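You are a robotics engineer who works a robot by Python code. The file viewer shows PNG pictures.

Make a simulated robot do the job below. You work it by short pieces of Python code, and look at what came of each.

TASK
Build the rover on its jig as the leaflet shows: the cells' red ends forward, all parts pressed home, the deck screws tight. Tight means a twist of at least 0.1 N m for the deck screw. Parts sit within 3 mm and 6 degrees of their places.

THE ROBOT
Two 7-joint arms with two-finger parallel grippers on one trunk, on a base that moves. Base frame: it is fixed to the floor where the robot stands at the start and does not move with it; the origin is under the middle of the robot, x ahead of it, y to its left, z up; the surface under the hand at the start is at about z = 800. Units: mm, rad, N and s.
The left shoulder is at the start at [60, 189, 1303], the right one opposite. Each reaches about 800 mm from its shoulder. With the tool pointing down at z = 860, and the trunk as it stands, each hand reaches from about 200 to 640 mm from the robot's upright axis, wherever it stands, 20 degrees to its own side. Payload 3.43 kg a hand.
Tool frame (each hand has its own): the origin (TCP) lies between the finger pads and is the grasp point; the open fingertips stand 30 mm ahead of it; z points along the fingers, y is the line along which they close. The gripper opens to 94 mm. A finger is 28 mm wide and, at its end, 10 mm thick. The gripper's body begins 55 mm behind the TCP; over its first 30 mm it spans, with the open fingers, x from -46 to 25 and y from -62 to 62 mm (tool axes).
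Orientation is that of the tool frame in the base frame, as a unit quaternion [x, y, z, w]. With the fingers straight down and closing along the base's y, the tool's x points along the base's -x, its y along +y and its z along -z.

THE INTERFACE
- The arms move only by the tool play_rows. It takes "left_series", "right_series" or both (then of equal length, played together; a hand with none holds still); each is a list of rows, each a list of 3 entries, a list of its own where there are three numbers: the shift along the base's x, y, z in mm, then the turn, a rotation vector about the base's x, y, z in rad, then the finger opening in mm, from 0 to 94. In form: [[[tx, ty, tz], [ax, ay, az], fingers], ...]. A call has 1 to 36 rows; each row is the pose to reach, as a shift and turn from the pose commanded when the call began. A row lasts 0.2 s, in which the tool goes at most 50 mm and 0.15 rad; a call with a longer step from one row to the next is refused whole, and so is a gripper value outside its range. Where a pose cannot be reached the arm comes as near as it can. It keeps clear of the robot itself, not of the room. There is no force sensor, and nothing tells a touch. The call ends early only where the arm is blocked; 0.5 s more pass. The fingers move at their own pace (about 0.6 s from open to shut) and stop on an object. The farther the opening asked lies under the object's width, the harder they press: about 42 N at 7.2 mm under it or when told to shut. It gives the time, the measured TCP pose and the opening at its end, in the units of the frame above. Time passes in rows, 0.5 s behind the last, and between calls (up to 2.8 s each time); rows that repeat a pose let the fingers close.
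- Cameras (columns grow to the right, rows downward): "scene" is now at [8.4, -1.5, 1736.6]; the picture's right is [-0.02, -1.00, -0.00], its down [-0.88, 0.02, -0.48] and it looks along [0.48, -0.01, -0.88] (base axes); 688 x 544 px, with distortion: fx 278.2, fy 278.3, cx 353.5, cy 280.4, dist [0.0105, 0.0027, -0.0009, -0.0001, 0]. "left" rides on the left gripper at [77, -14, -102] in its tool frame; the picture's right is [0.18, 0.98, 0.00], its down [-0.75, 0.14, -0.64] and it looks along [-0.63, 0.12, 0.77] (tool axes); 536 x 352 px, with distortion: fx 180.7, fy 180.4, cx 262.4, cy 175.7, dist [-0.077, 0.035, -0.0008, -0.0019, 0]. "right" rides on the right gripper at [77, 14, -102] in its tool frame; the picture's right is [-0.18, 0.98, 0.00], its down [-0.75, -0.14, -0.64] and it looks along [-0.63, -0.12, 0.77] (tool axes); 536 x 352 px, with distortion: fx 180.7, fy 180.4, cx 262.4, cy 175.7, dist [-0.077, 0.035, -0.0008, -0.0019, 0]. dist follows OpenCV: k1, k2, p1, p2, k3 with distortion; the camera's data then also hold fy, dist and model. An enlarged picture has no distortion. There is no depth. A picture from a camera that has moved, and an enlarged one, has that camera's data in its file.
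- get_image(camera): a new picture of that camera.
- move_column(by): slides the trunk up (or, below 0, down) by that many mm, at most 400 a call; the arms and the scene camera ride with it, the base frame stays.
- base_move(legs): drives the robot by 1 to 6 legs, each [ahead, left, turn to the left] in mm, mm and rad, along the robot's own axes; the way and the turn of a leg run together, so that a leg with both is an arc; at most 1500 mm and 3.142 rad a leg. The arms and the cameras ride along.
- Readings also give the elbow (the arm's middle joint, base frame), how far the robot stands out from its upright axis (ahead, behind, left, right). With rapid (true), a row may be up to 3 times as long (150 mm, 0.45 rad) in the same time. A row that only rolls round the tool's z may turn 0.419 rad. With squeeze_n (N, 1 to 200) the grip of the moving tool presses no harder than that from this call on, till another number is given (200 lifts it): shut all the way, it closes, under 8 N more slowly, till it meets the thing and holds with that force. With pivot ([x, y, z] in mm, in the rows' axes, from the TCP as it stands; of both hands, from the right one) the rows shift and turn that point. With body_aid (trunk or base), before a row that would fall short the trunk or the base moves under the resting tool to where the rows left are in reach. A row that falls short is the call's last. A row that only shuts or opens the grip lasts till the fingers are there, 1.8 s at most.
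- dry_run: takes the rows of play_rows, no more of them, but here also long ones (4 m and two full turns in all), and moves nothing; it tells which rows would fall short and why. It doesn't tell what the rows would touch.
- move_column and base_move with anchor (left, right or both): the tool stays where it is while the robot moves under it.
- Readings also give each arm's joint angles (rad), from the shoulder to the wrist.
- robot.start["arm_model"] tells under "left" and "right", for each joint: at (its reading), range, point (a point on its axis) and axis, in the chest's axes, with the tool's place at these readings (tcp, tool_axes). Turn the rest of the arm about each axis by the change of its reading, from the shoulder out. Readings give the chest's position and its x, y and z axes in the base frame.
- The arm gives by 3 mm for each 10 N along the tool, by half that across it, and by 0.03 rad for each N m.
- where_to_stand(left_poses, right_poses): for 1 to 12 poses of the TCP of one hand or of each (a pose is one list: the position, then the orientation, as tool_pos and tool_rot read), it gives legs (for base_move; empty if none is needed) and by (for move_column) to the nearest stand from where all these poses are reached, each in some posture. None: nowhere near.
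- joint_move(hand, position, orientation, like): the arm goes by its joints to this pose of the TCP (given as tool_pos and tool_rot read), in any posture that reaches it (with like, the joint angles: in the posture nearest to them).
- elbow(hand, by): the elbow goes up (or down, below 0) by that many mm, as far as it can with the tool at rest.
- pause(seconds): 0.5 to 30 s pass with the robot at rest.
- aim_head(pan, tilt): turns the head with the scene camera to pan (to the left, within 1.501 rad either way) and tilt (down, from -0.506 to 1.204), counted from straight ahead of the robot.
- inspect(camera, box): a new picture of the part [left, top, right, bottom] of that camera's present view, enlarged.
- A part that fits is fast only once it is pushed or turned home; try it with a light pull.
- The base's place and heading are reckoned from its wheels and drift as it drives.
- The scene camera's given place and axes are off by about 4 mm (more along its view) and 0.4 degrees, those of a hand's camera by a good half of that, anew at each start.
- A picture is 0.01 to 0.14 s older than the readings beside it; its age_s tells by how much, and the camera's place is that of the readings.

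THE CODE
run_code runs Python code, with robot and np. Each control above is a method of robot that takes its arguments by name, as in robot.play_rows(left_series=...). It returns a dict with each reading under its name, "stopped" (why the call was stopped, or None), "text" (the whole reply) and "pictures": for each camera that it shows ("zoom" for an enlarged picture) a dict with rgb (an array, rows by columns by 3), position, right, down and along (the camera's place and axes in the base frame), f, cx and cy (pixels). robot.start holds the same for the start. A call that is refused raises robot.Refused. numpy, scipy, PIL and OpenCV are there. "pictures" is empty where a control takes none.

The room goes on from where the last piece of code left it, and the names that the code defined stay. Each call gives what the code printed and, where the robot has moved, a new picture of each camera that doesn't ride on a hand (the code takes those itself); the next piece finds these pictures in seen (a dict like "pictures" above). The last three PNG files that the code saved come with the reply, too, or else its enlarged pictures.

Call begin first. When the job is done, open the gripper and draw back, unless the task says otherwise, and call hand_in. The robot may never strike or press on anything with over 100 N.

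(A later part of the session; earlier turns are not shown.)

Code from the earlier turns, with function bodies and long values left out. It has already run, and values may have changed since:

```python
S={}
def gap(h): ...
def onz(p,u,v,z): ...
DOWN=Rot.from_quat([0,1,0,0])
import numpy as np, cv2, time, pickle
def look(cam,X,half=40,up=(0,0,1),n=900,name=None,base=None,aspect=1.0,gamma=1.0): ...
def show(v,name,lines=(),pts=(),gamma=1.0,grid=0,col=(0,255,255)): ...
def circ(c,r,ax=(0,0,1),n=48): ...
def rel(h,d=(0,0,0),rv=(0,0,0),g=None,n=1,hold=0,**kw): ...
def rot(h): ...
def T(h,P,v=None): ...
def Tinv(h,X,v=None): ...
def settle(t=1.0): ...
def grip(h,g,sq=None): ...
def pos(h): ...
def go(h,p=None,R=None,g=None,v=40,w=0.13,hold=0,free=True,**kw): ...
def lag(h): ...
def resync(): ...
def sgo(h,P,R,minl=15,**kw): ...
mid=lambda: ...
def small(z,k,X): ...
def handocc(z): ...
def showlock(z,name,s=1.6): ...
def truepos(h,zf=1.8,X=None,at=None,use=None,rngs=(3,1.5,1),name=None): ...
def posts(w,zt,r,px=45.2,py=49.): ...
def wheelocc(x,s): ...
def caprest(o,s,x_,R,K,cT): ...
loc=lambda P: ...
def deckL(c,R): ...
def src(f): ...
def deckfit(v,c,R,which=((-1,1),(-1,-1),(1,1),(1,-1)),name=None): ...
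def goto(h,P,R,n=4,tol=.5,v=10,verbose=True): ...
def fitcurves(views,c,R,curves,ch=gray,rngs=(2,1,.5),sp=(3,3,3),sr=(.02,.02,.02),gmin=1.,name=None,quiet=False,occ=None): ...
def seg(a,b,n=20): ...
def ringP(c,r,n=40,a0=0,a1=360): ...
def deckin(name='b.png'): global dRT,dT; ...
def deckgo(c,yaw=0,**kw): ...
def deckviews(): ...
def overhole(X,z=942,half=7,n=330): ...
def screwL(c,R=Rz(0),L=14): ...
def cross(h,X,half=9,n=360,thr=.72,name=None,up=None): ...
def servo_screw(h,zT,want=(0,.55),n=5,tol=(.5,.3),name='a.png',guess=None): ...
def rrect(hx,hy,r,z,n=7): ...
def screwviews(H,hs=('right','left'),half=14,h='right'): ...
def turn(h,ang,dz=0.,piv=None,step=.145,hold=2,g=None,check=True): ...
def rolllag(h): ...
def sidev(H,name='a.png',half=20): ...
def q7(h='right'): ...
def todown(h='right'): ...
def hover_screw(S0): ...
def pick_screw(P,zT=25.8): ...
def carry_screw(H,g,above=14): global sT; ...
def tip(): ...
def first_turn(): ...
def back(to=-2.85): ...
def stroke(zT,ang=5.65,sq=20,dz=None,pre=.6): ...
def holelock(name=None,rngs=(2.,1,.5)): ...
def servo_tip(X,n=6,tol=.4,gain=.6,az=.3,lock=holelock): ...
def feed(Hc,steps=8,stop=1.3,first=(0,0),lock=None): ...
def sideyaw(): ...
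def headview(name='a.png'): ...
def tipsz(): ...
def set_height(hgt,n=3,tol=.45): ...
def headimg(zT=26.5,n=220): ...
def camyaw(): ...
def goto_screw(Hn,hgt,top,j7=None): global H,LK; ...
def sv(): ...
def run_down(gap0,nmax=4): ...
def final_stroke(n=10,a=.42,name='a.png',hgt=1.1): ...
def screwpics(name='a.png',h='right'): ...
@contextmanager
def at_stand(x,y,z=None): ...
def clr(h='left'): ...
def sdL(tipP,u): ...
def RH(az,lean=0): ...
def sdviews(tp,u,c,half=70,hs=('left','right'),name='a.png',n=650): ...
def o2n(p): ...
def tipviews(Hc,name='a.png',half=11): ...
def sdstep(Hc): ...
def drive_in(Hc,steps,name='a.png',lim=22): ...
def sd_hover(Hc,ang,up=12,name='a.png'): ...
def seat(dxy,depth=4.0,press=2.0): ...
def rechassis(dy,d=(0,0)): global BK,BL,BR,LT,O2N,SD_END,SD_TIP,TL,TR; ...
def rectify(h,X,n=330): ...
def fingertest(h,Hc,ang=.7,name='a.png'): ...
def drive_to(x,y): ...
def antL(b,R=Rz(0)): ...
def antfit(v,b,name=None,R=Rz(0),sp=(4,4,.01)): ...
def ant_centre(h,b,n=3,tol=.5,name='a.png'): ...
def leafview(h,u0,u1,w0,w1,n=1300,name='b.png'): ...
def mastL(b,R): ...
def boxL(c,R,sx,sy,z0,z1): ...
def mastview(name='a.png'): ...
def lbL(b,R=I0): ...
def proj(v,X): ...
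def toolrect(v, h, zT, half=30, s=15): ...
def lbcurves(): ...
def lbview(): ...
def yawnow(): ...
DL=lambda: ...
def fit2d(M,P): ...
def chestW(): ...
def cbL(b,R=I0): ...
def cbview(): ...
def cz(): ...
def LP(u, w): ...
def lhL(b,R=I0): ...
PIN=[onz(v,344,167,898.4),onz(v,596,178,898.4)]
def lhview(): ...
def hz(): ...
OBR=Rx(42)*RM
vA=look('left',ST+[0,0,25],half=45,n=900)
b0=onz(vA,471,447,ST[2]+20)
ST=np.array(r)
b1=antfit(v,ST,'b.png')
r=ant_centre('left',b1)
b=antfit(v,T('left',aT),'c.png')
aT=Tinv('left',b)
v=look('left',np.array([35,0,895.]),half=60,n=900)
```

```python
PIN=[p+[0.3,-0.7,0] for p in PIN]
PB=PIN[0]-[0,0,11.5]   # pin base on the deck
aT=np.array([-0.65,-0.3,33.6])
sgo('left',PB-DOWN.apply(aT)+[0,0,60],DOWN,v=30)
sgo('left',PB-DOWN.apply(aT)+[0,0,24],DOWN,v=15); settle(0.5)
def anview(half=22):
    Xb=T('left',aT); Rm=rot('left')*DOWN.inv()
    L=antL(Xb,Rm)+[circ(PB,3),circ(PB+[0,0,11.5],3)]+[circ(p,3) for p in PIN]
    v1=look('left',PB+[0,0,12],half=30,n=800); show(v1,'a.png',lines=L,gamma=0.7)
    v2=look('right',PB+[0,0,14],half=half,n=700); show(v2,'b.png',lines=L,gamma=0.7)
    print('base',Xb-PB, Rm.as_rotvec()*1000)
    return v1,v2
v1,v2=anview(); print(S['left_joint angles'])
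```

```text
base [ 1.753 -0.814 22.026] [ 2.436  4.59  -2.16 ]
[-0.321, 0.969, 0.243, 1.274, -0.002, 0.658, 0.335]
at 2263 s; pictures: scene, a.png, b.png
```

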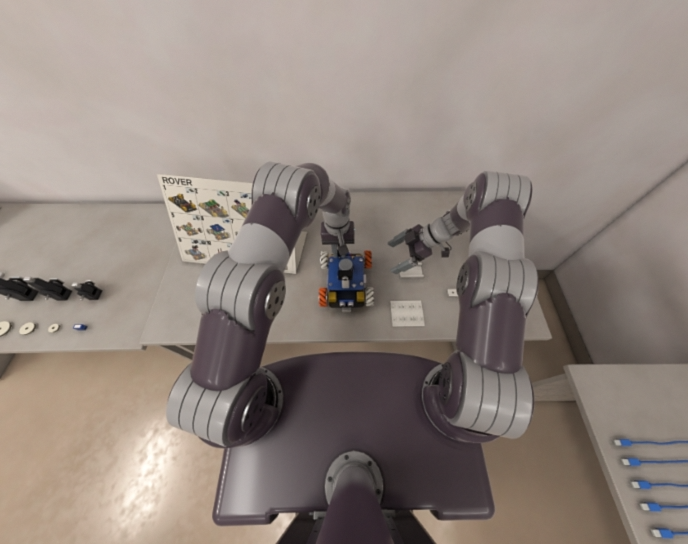

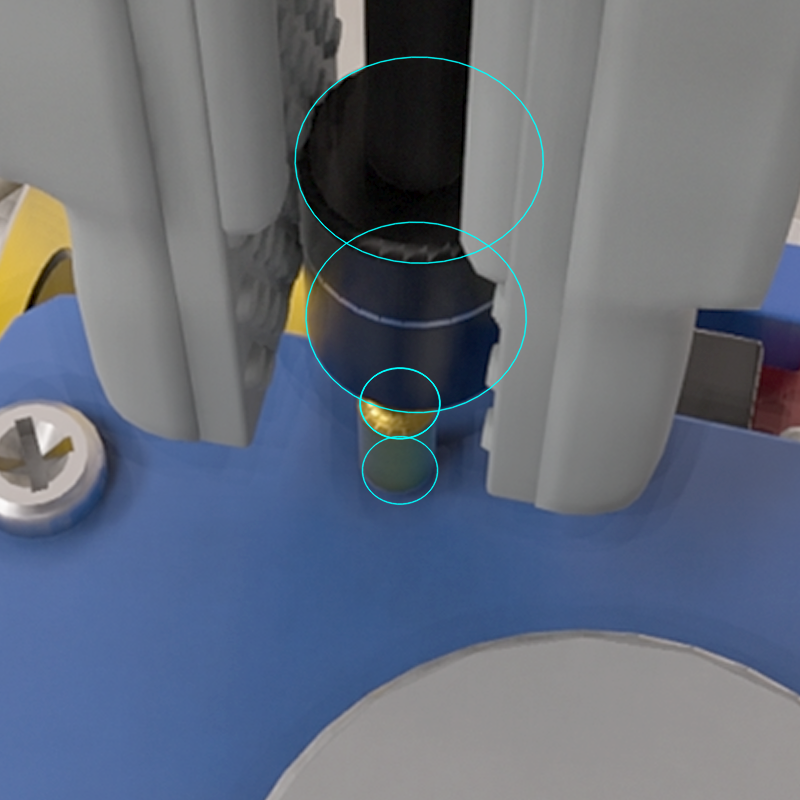

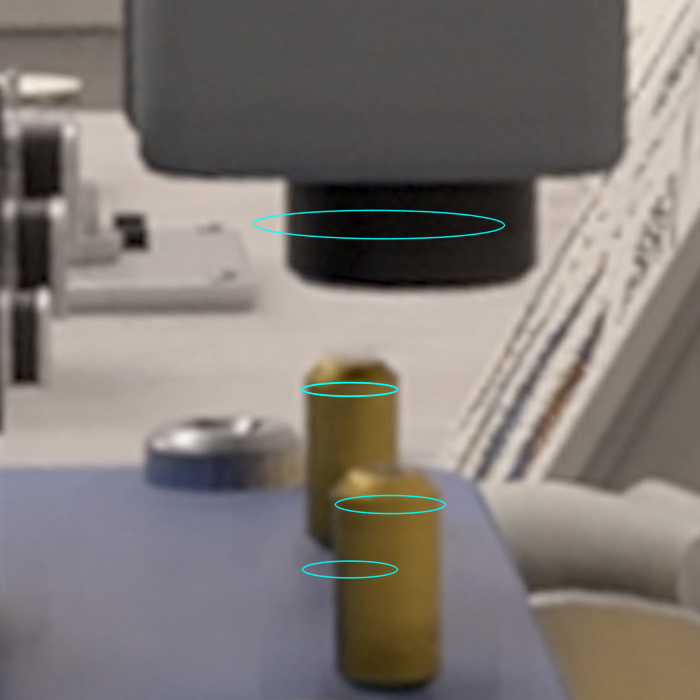

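```python
aT=np.array([-2.6,-0.0,37.0])
rel('left',[-3.8,0.6,-2.0],n=3,hold=2)
v1,v2=anview()
```

```text
base [-0.253 -0.158 16.976] [ 1.755  2.707 -2.159]
at 2264 s; pictures: scene, a.png, b.png
```

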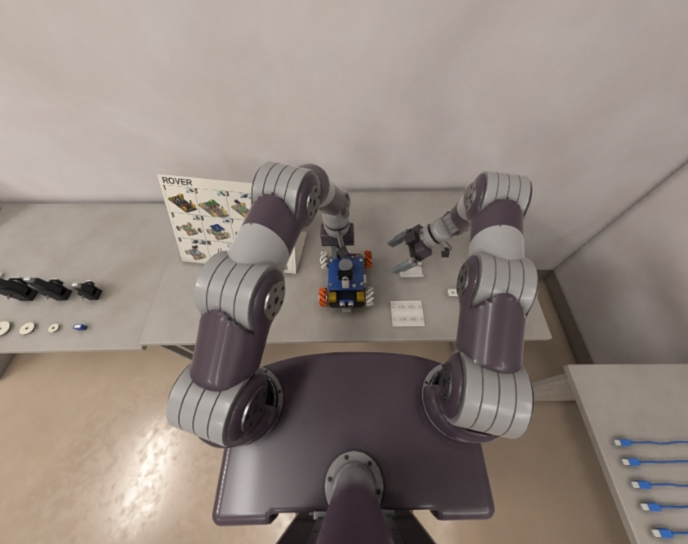

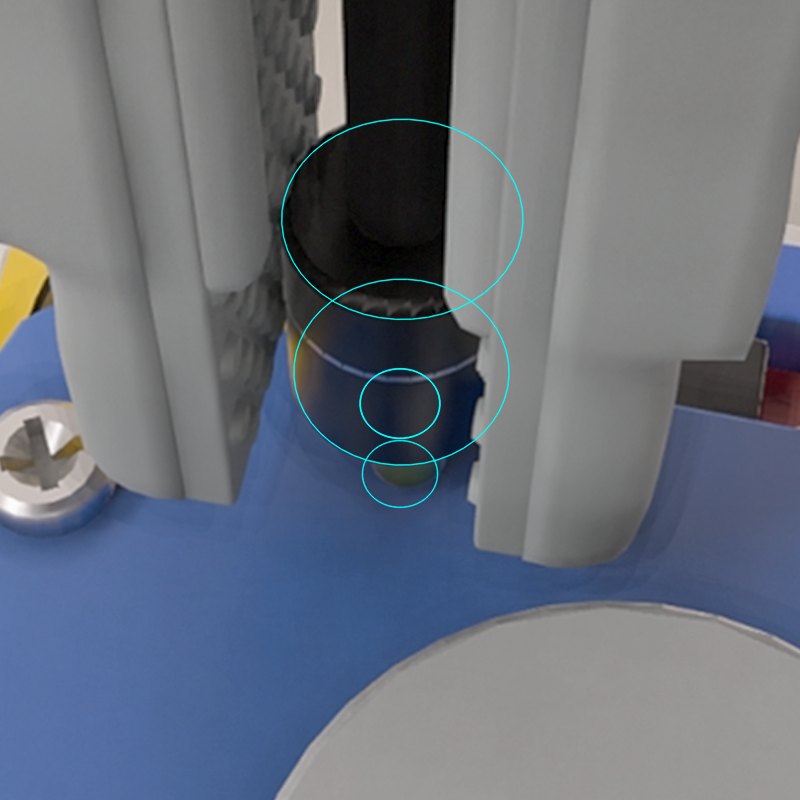

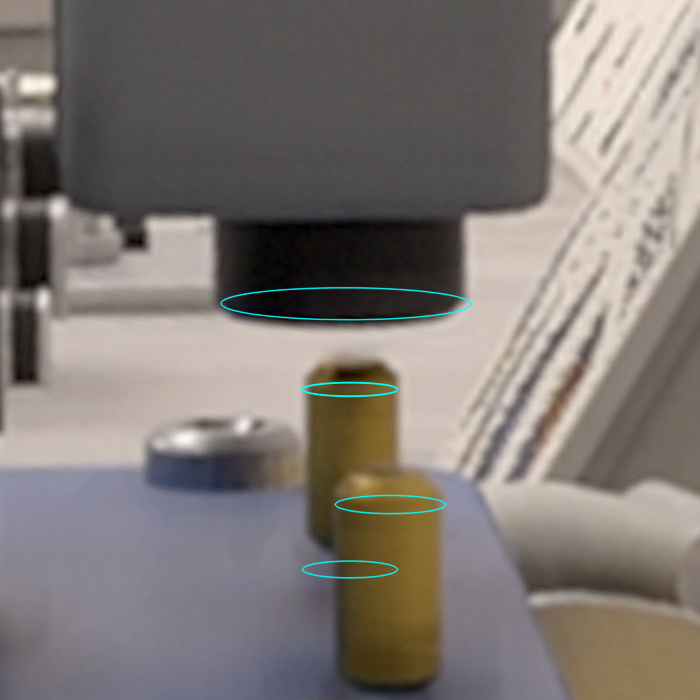

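```python
def az(): return (T('left',aT)-PB-lag('left'))[2]
rel('left',[0.7,-0.6,-2.0],n=2,hold=2); print(T('left',aT)-PB,lag('left'))
for k in range(6):
    rel('left',[0,0,-2.2],n=1,hold=1); l=lag('left'); print(T('left',aT)-PB,l)
    if l[2]>3.0: break
v1,v2=anview()
```

```text
[ 0.328 -0.362 15.334] [ 1.543 -0.71  -1.262]
[-0.611 -0.035 12.314] [ 0.709 -0.419 -2.074]
[-0.215 -0.18  10.607] [ 1.109 -0.568 -1.582]
[-0.439 -0.382  6.579] [ 0.896 -0.729 -3.408]
[ 0.178 -0.664  6.575] [ 1.343 -0.954 -1.224]
[-0.834 -0.847  3.286] [ 0.523 -1.242 -2.3  ]
[-0.074 -0.757  1.981] [ 1.195 -1.083 -1.411]
base [-0.074 -0.757  1.981] [ 0.86   3.223 -2.55 ]
at 2268 s; pictures: scene, a.png, b.png
```

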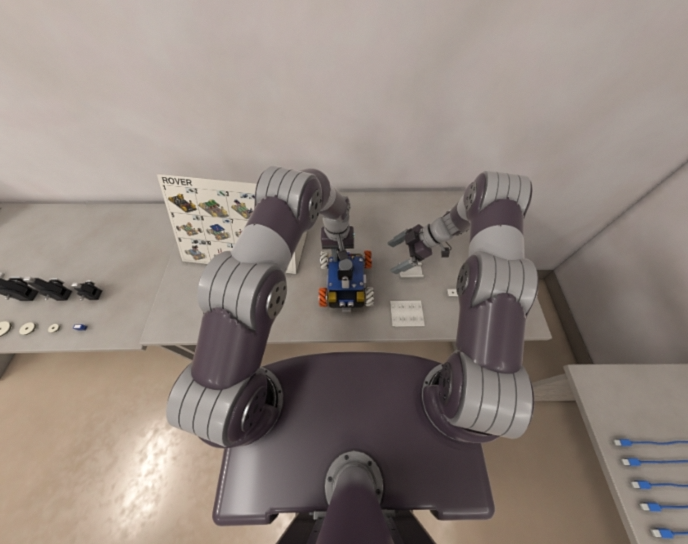

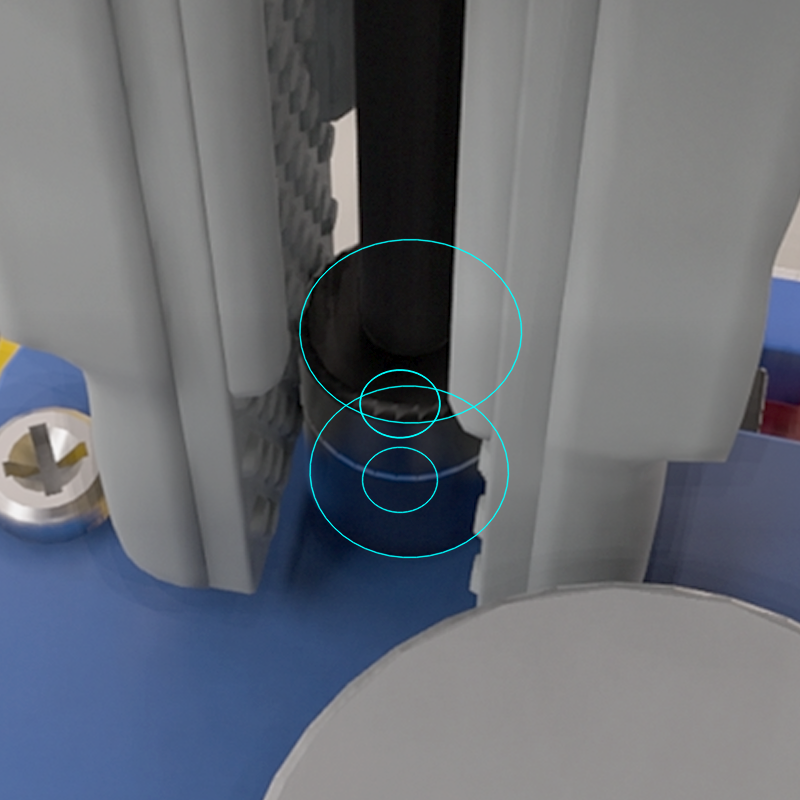

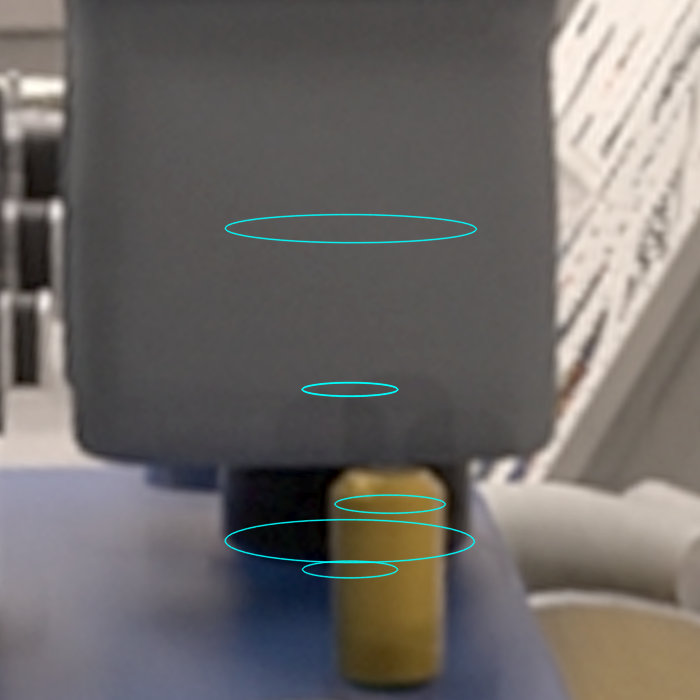

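```python
zs=[]
for k in range(8):
    rel('left',[0,0,-1.6],n=1,hold=1); l=lag('left'); print(T('left',aT)-PB,l); zs.append((T('left',aT)-PB)[2])
    if l[2]>6.0: break
settle(0.5)
Xv=PB+[0,0,6]
vp=look('right',Xv,half=22,n=700); show(vp,'a.png',gamma=0.55)
zseat=np.mean(zs[-4:]); print(zseat,az())
rel('left',[0,0,zseat+1.2-az()],n=3,hold=1); print(T('left',aT)-PB,lag('left'))
va=look('right',Xv,half=22,n=700); show(va,'b.png',gamma=0.55)
rel('left',[0,0,zseat+1.7+1.8-az()],n=3,hold=3); print(T('left',aT)-PB,lag('left'))
vb=look('right',Xv,half=22,n=700); show(vb,'c.png',gamma=0.55)
```

```text
[ 0.164 -0.188  2.024] [ 1.49  -0.496  0.236]
[-0.608  0.198  1.986] [ 0.644 -0.06   1.793]
[ 0.649 -0.402  3.57 ] [ 1.879 -0.657  4.976]
[-0.032 -0.124  3.1  ] [ 1.246 -0.425  6.108]
2.669964117648533 -3.015232643934951
[ 0.797 -1.663  2.622] [ 2.111 -1.954 -1.252]
[1.295 0.66  2.589] [ 2.561  0.391 -3.584]
at 2273 s; pictures: scene, a.png, b.png, c.png
```

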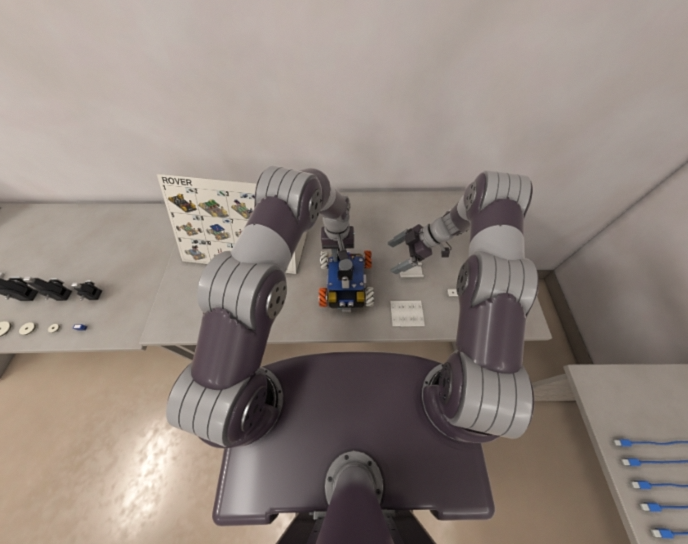

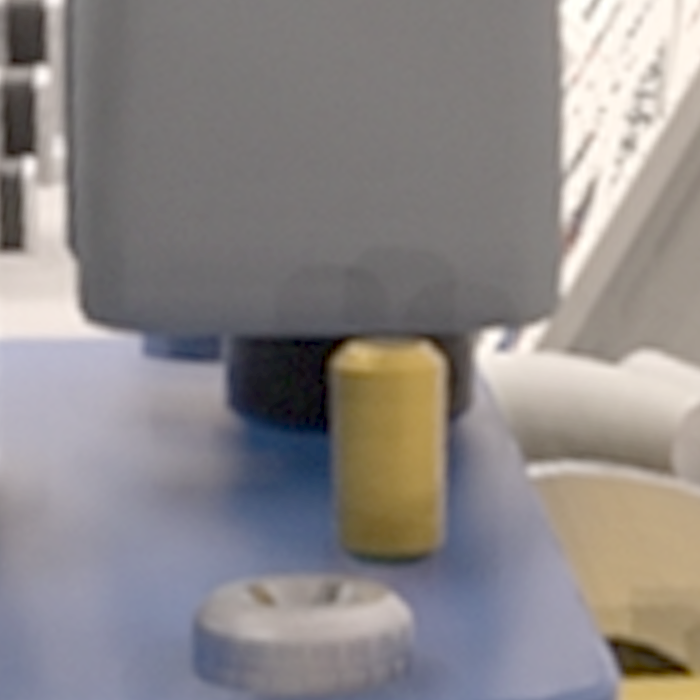

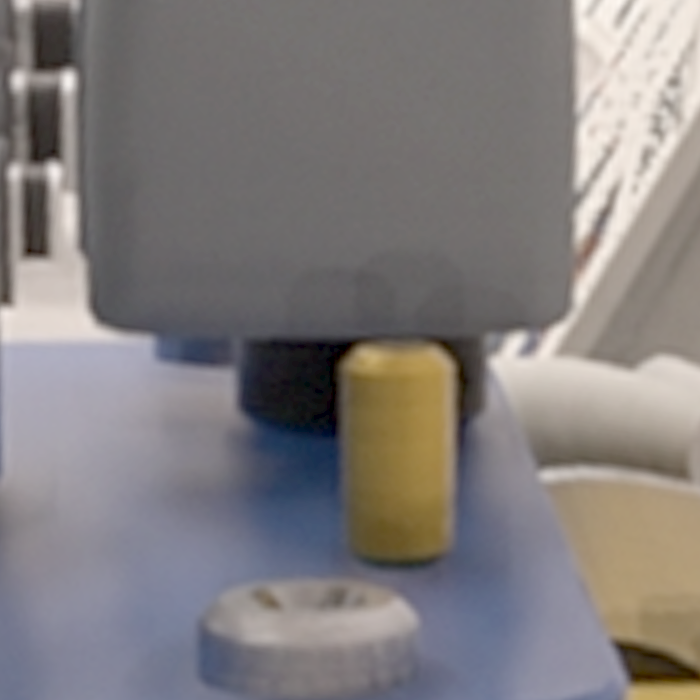

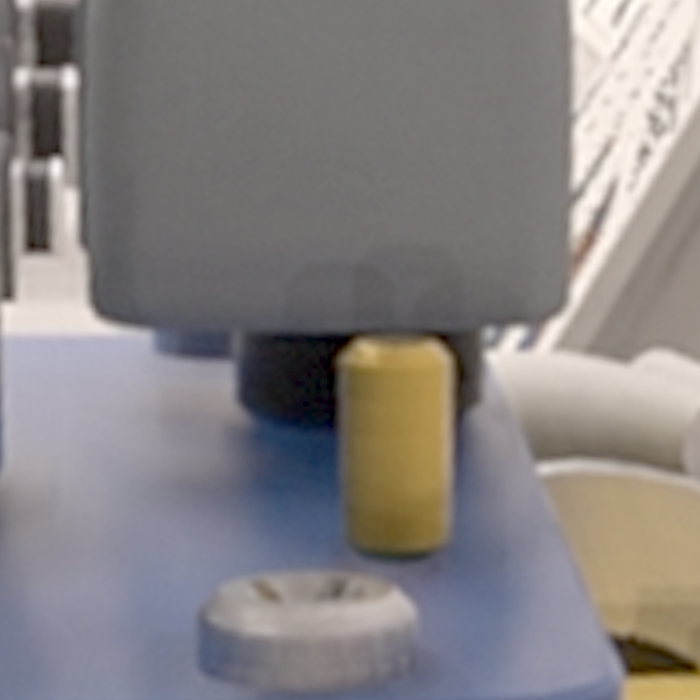

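```python
rel('left',[0,0,zseat+1.5-az()],n=2,hold=1)
grip('left',22); grip('left',0,sq=5)
va=look('right',Xv,half=22,n=700); show(va,'b.png',gamma=0.55)
rel('left',[0,0,6],n=5,hold=2); print(T('left',aT)-PB,lag('left'),gap('left'))
vb=look('right',Xv,half=22,n=700); show(vb,'c.png',gamma=0.55)
```

```text
grip left 22 -> 21.4
grip left 0 -> 15.5
[ 1.156 -0.188  7.672] [ 2.542 -0.543 -2.49 ] 15.5
at 2277 s; pictures: scene, b.png, c.png
```

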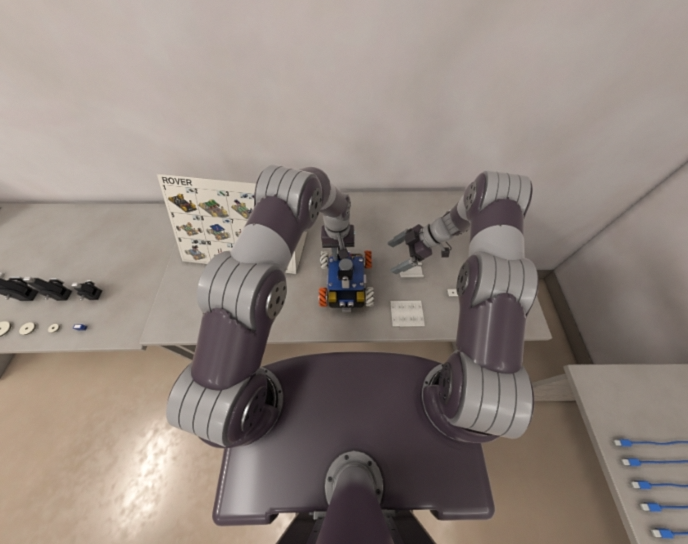

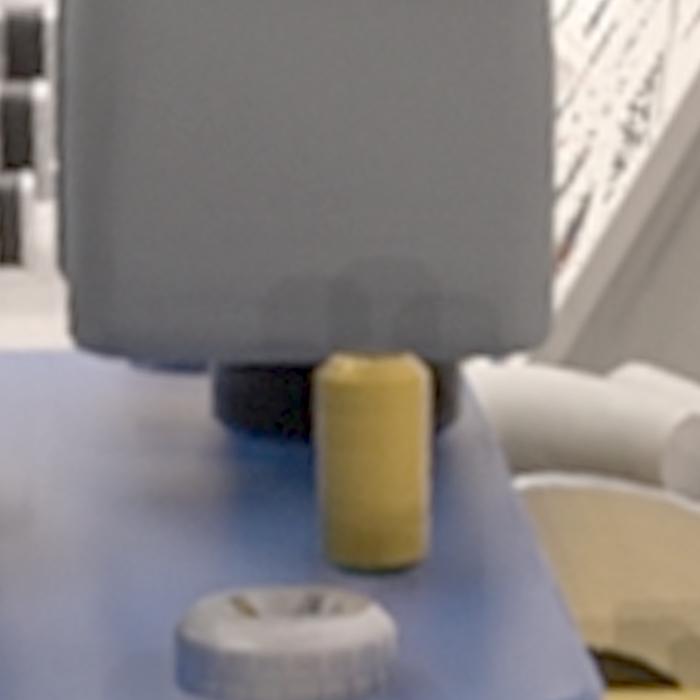

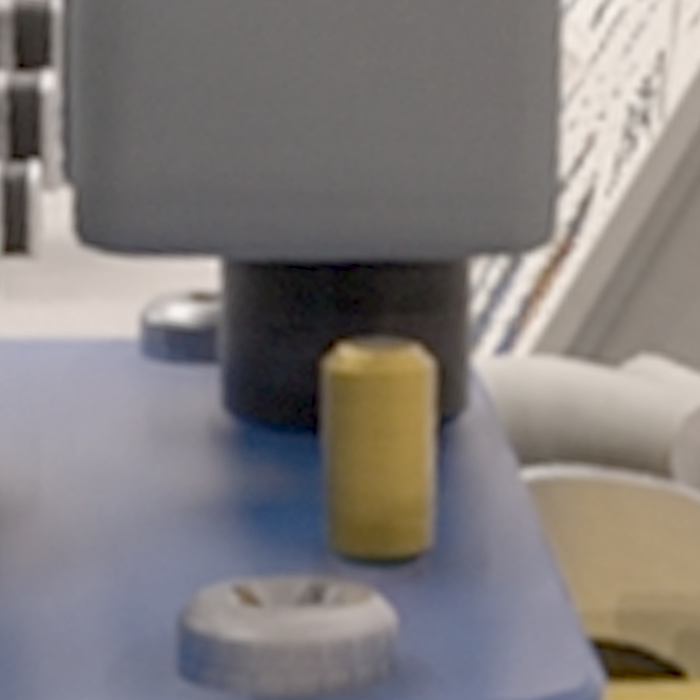

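```python
grip('left',28,sq=7)
sgo('left',pos('left')*[1,1,0]+[0,0,1030],DOWN,v=30)
sgo('left',[-60,300,1030],DOWN)
A1=np.array([-140.,425.,801.])
sgo('left',[A1[0]-5,A1[1],940],DOWN); grip('left',40); settle(0.5)
vA=look('left',A1+[0,0,25],half=45,n=900); show(vA,'a.png',gamma=0.6,lines=antL(A1))
print(S['left_joint angles'])
```

```text
grip left 28 -> 27.7
grip left 40 -> 39.7
[0.778, 0.642, 0.508, 1.724, -0.005, 0.267, -0.761]
at 2285 s; pictures: scene, a.png
```

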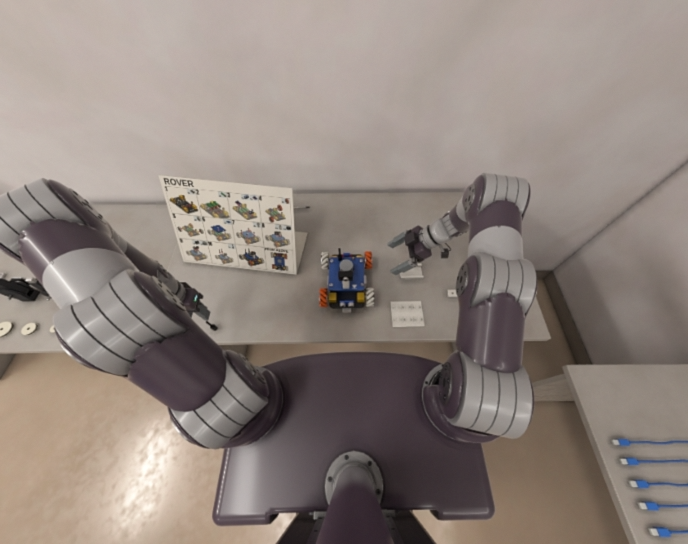

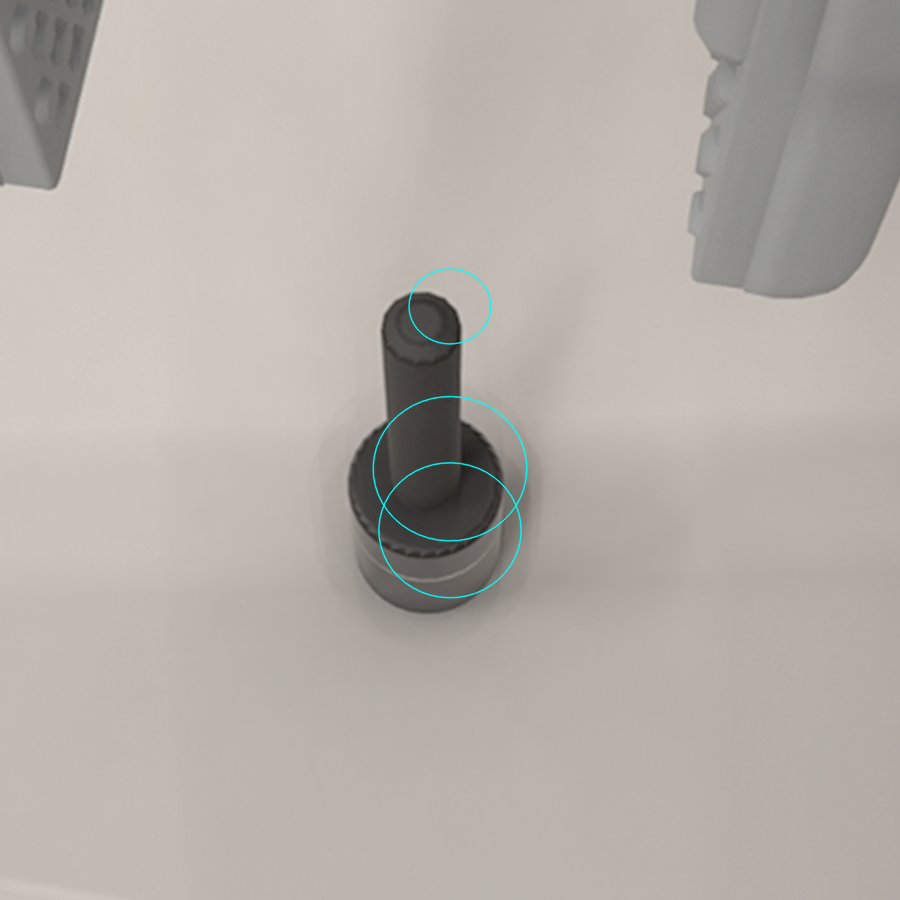

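```python
b0=onz(vA,426,488,A1[2]+20); b0[2]=A1[2]
A1=np.array(antfit(vA,b0,'a.png'))
r=robot.move_column(by=-80,anchor='both'); print(r['stopped'], r['chest position'], r['right_joint angles'], r['left_joint angles'])
settle(0.5); resync()
sgo('left',A1+[0,-0.1,105],DOWN); settle(0.5)
v=look('left',A1+[0,0,25],half=45,n=900); A1=np.array(antfit(v,A1,'b.png')); print(Tinv('left',A1))
sgo('left',A1+[0,-0.1,60],DOWN,v=25); settle(0.5)
v=look('left',A1+[0,0,25],half=45,n=900); b1=antfit(v,A1,'b.png'); print(b1,Tinv('left',b1),S['left_joint angles'])
```

```text
fit [-141.9   427.23  801.  ] rot mrad [ 0.  0. -0.] n 112 res 0.06
None [36.0, -143.1, 1158.7] [0.223, 1.031, 0.038, 1.517, -2.244, -0.99, 0.654] [0.777, 0.442, 0.447, 1.813, -0.003, 0.438, -0.761]
fit [-142.99  427.51  801.  ] rot mrad [ 0.  0. -0.] n 112 res 0.08
[  0.8     1.861 104.463]
fit [-142.6   427.36  801.  ] rot mrad [ 0.  0. -0.] n 108 res 0.06
[-142.602  427.361  801.   ] [-2.503  2.001 57.887] [0.775, 0.634, 0.531, 1.717, -0.005, 0.26, -0.757]
at 2292 s; pictures: scene, a.png, b.png
```

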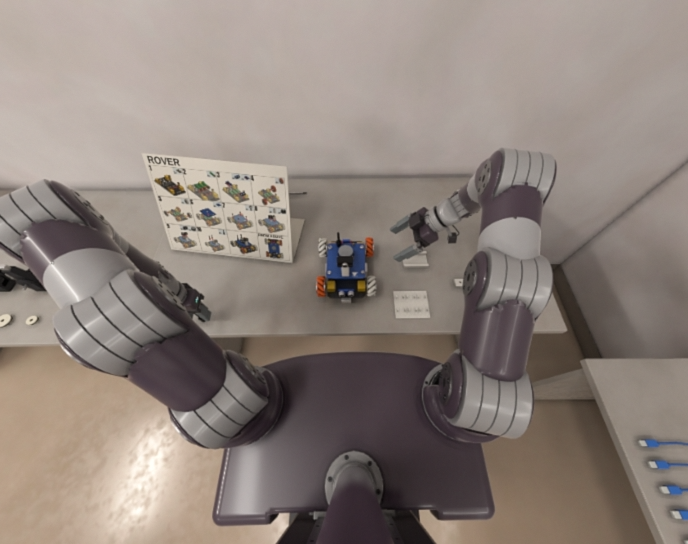

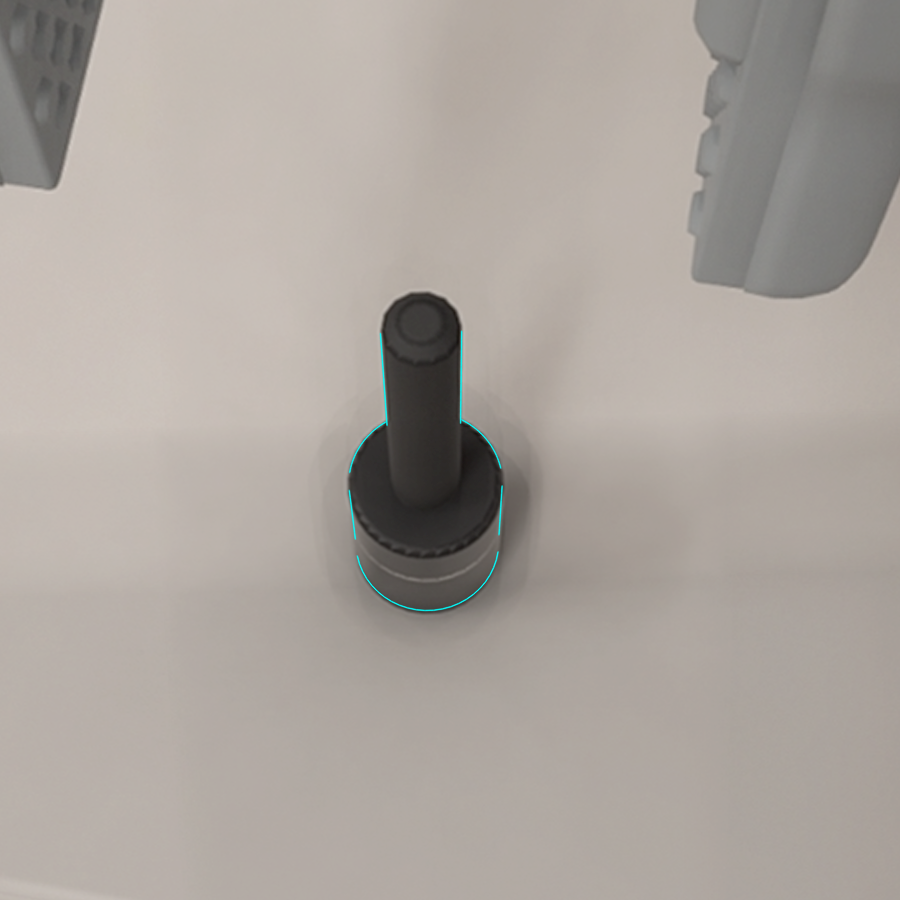

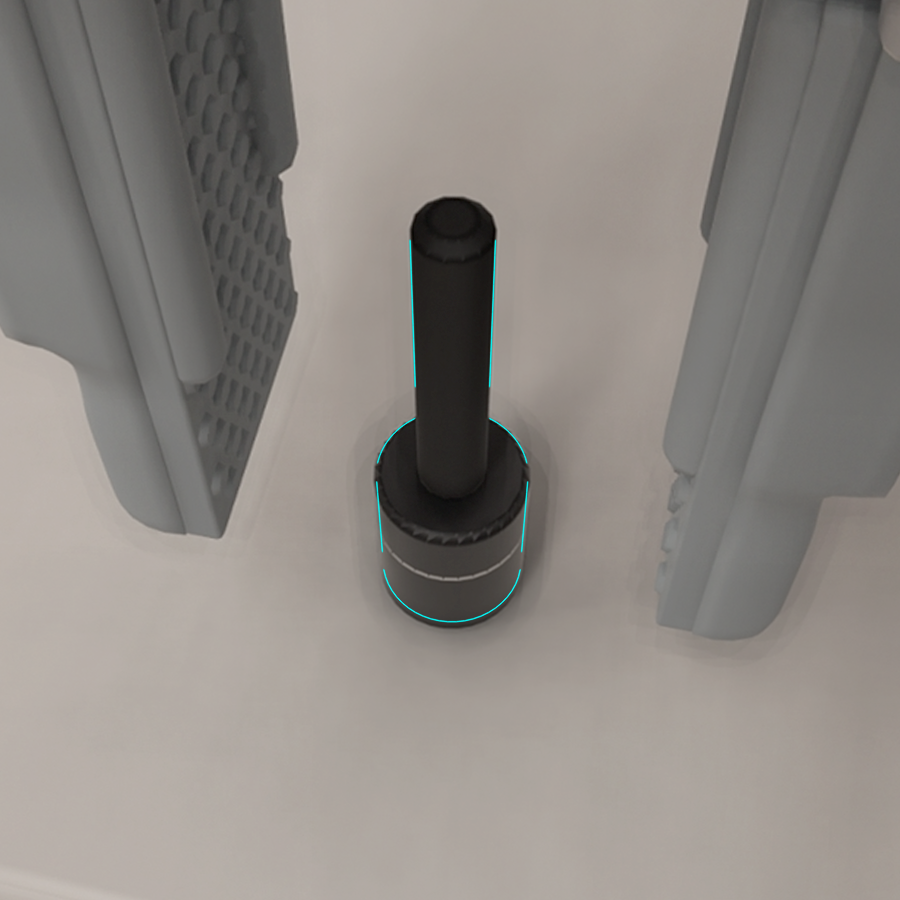

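```python
sgo('left',np.array(b1)+[0,-0.1,39],DOWN,v=15); settle(0.5)
r=ant_centre('left',b1); print(r,S['left_joint angles'],lag('left'))
print(Tinv('left',r))
grip('left',0,sq=7); grip('left',0,sq=200)
aT=Tinv('left',r); print(aT)
sgo('left',pos('left')+[0,0,30],DOWN,v=20); settle(0.5)
aT[1]=0.1
v=look('left',T('left',aT)+[0,0,22],half=40,n=800); b=antfit(v,T('left',aT),'c.png'); aT=Tinv('left',b); print(aT)
```

```text
fit [-142.55  427.77  801.  ] rot mrad [-0. -0.  0.] n 99 res 0.06
in tool [-1.94  1.87 38.34]
fit [-142.23  427.3   801.  ] rot mrad [-0. -0. -0.] n 101 res 0.06
in tool [ 0.4  -0.13 39.41]
[-142.234  427.302  801.   ] [0.773, 0.693, 0.538, 1.672, -0.005, 0.239, -0.756] [-0.686 -1.226  0.409]
[ 0.396 -0.132 39.41 ]
grip left 0 -> 15.2
grip left 0 -> 14.4
[-0.354 -0.932 39.406]
fit [-143.15  429.66  830.3 ] rot mrad [0. 0. 0.] n 75 res 0.15
[-0.101 -0.018 39.406]
at 2299 s; pictures: scene, a.png, c.png
```

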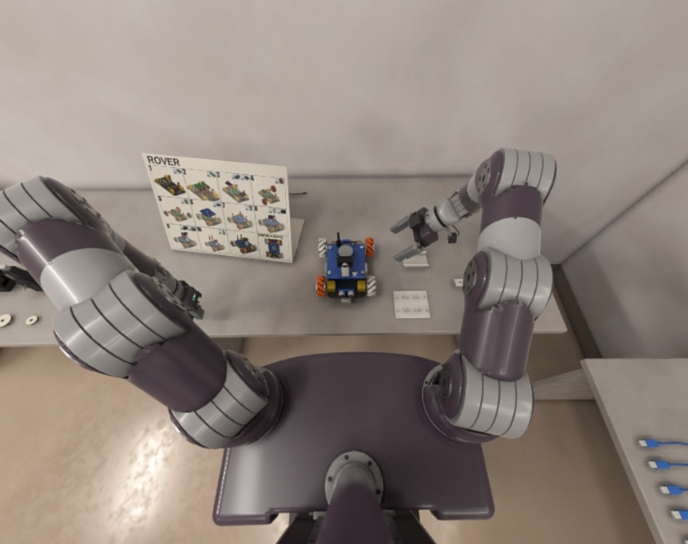

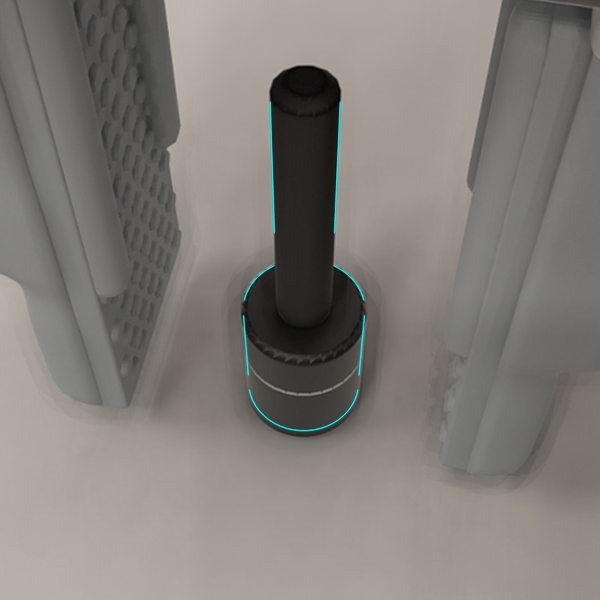

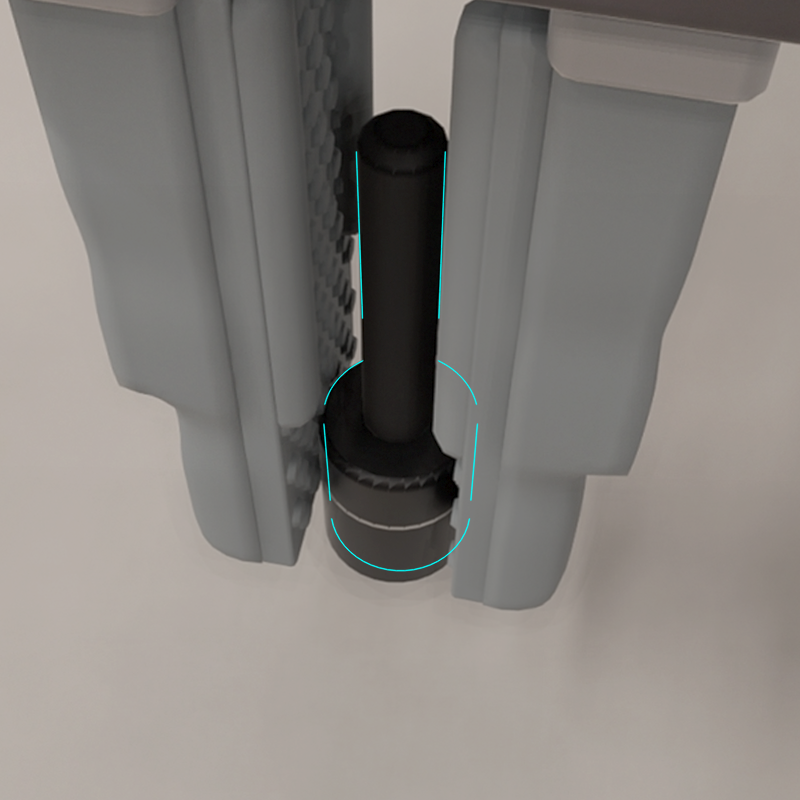

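```python
aT=np.array([2.0,0.0,37.5])
sgo('left',[-140,420,1040],DOWN)
sgo('left',[52,-26,1050],DOWN)
PB=PIN[1]-[0,0,11.5]
sgo('left',PB-DOWN.apply(aT)+[0,0,85],DOWN,v=30); settle(0.5)
v=look('left',np.array([50,-5,915.]),half=60,n=900); show(v,'c.png',gamma=0.8,lines=[circ(p,3) for p in PIN])
sgo('left',PB-DOWN.apply(aT)+[0,0,50],DOWN,v=20)
sgo('left',PB-DOWN.apply(aT)+[0,0,25],DOWN,v=15); settle(0.5)
v1,v2=anview(); print(S['left_joint angles'])
```

```text
Traceback (most recent call last):
  File "code322", line 3, in <module>
    sgo('left',[52,-26,1050],DOWN)
    ~~~^^^^^^^^^^^^^^^^^^^^^^^^^^^
  File "code80", line 12, in sgo
    return go(h,P,R,**kw)
  File "code44", line 16, in go
    if not t.startswith('every row'): raise RuntimeError('not moved: '+t)
                                      ^^^^^^^^^^^^^^^^^^^^^^^^^^^^^^^^^^^
RuntimeError: not moved: left hand would fall short: row 9 (row 9: joint 6 at its end (1 is at the shoulder); short by 44.0 mm and 0.0 rad; the last pose is in reach with the trunk moved by 50.0 mm; with body_aid the robot looks for a place from which the rows are in reach)
at 2300 s; pictures: scene
```

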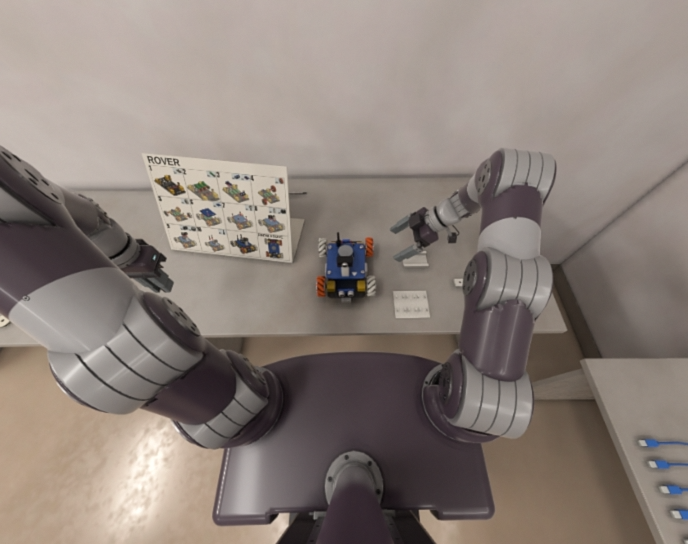

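```python
r=robot.move_column(by=100,anchor='both'); print(r['stopped'], r['chest position'], r['right_joint angles'], r['left_joint angles'])
settle(0.5); resync()
go('right',[45,-175,920],OBR,v=30)
sgo('left',[52,-26,1045],DOWN)
PB=PIN[1]-[0,0,11.5]
sgo('left',PB-DOWN.apply(aT)+[0,0,85],DOWN,v=30); settle(0.5)
v=look('left',np.array([50,-5,915.]),half=60,n=900); show(v,'c.png',gamma=0.8,lines=[circ(p,3) for p in PIN])
print(S['left_joint angles'])
```

```text
None [36.7, -144.9, 1253.6] [0.223, 1.325, -0.021, 1.391, -2.182, -0.923, 0.548] [0.761, 0.431, 0.442, 1.831, -0.002, 0.436, -0.747]
[-0.4, 0.916, 0.241, 1.204, -0.002, 0.778, 0.414]
at 2310 s; pictures: scene, c.png
```

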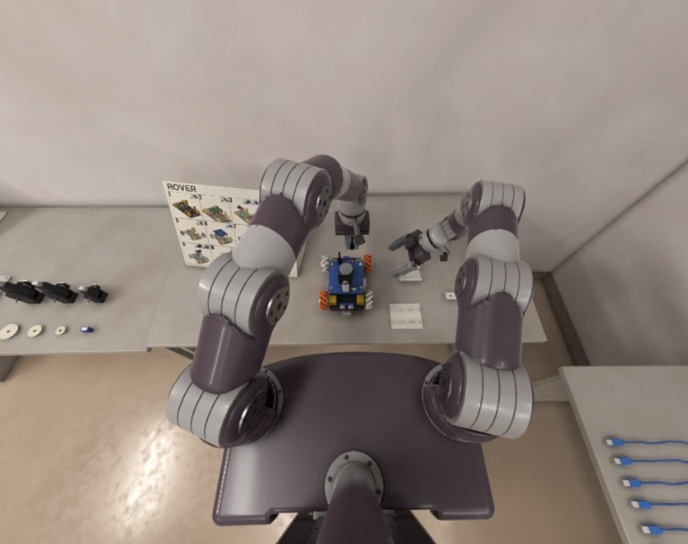

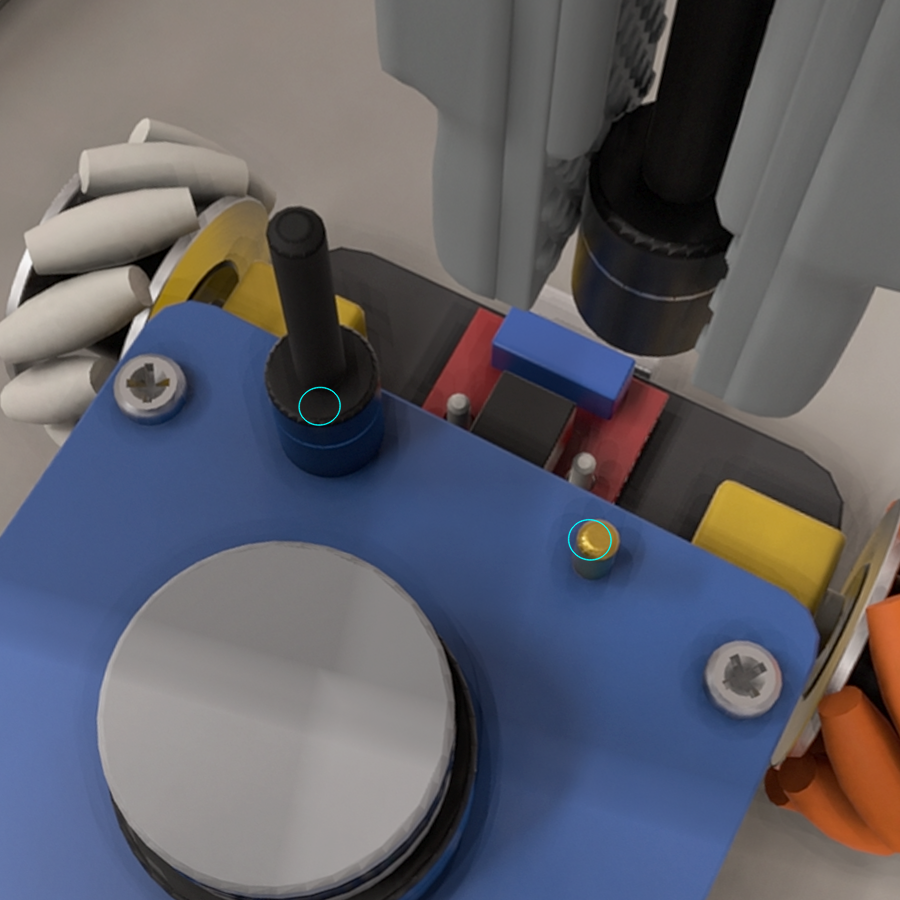

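```python
PB=PB+[0.4,-1.0,0]
sgo('left',PB-DOWN.apply(aT)+[0,0,50],DOWN,v=20)
sgo('left',PB-DOWN.apply(aT)+[0,0,24],DOWN,v=15); settle(0.5)
v1,v2=anview(); print(S['left_joint angles'],lag('left'))
```

```text
base [ 0.879  0.233 24.102] [ 1.931  2.6   -2.176]
[-0.403, 1.054, 0.262, 1.126, -0.002, 0.7, 0.417] [0.976 0.156 0.096]
at 2312 s; pictures: scene, a.png, b.png
```

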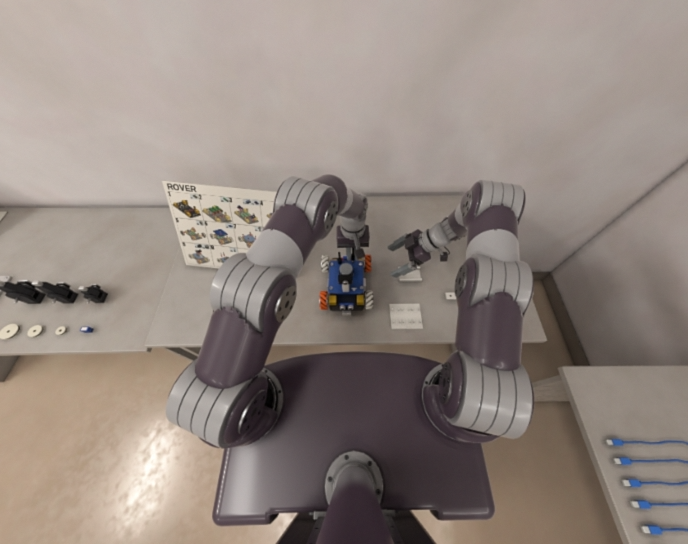

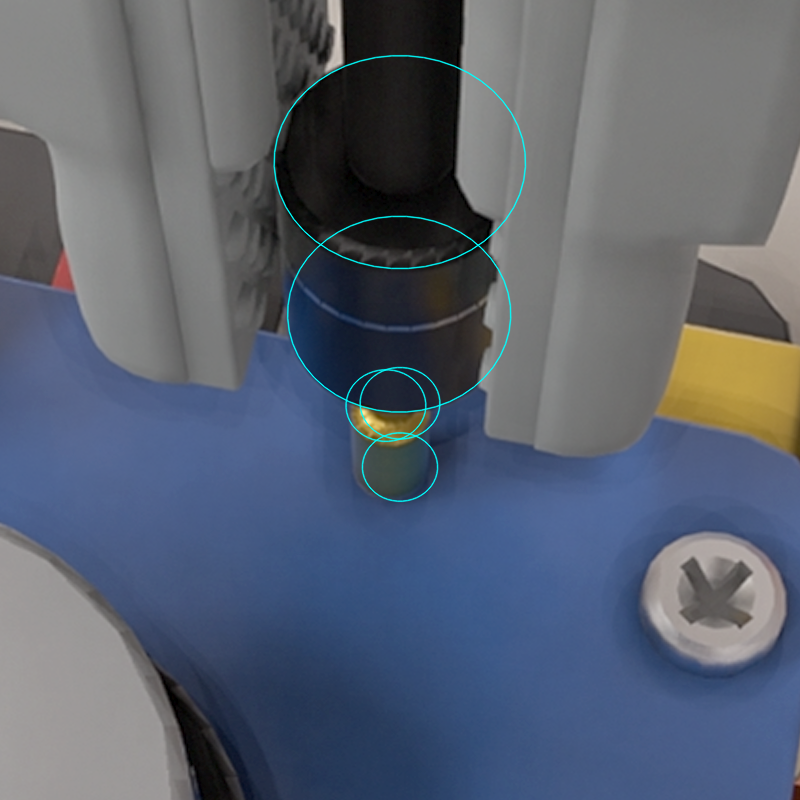

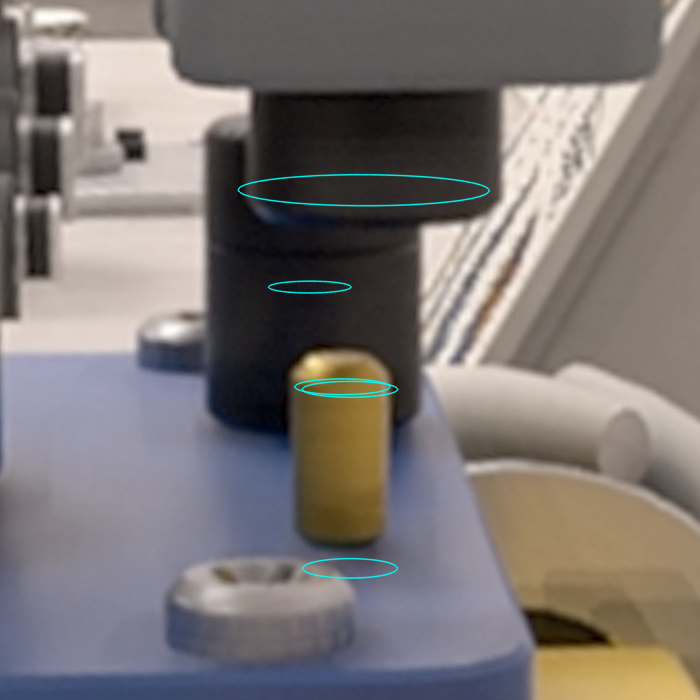

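```python
aT=np.array([1.2,0.2,38.7])
rel('left',[-2.1,-0.1,-6.0],n=3,hold=2)
v1,v2=anview(); print(lag('left'))
```

```text
base [-0.948 -0.593 16.866] [ 1.916  2.603 -2.183]
[ 0.453 -0.77   0.062]
at 2314 s; pictures: scene, a.png, b.png
```

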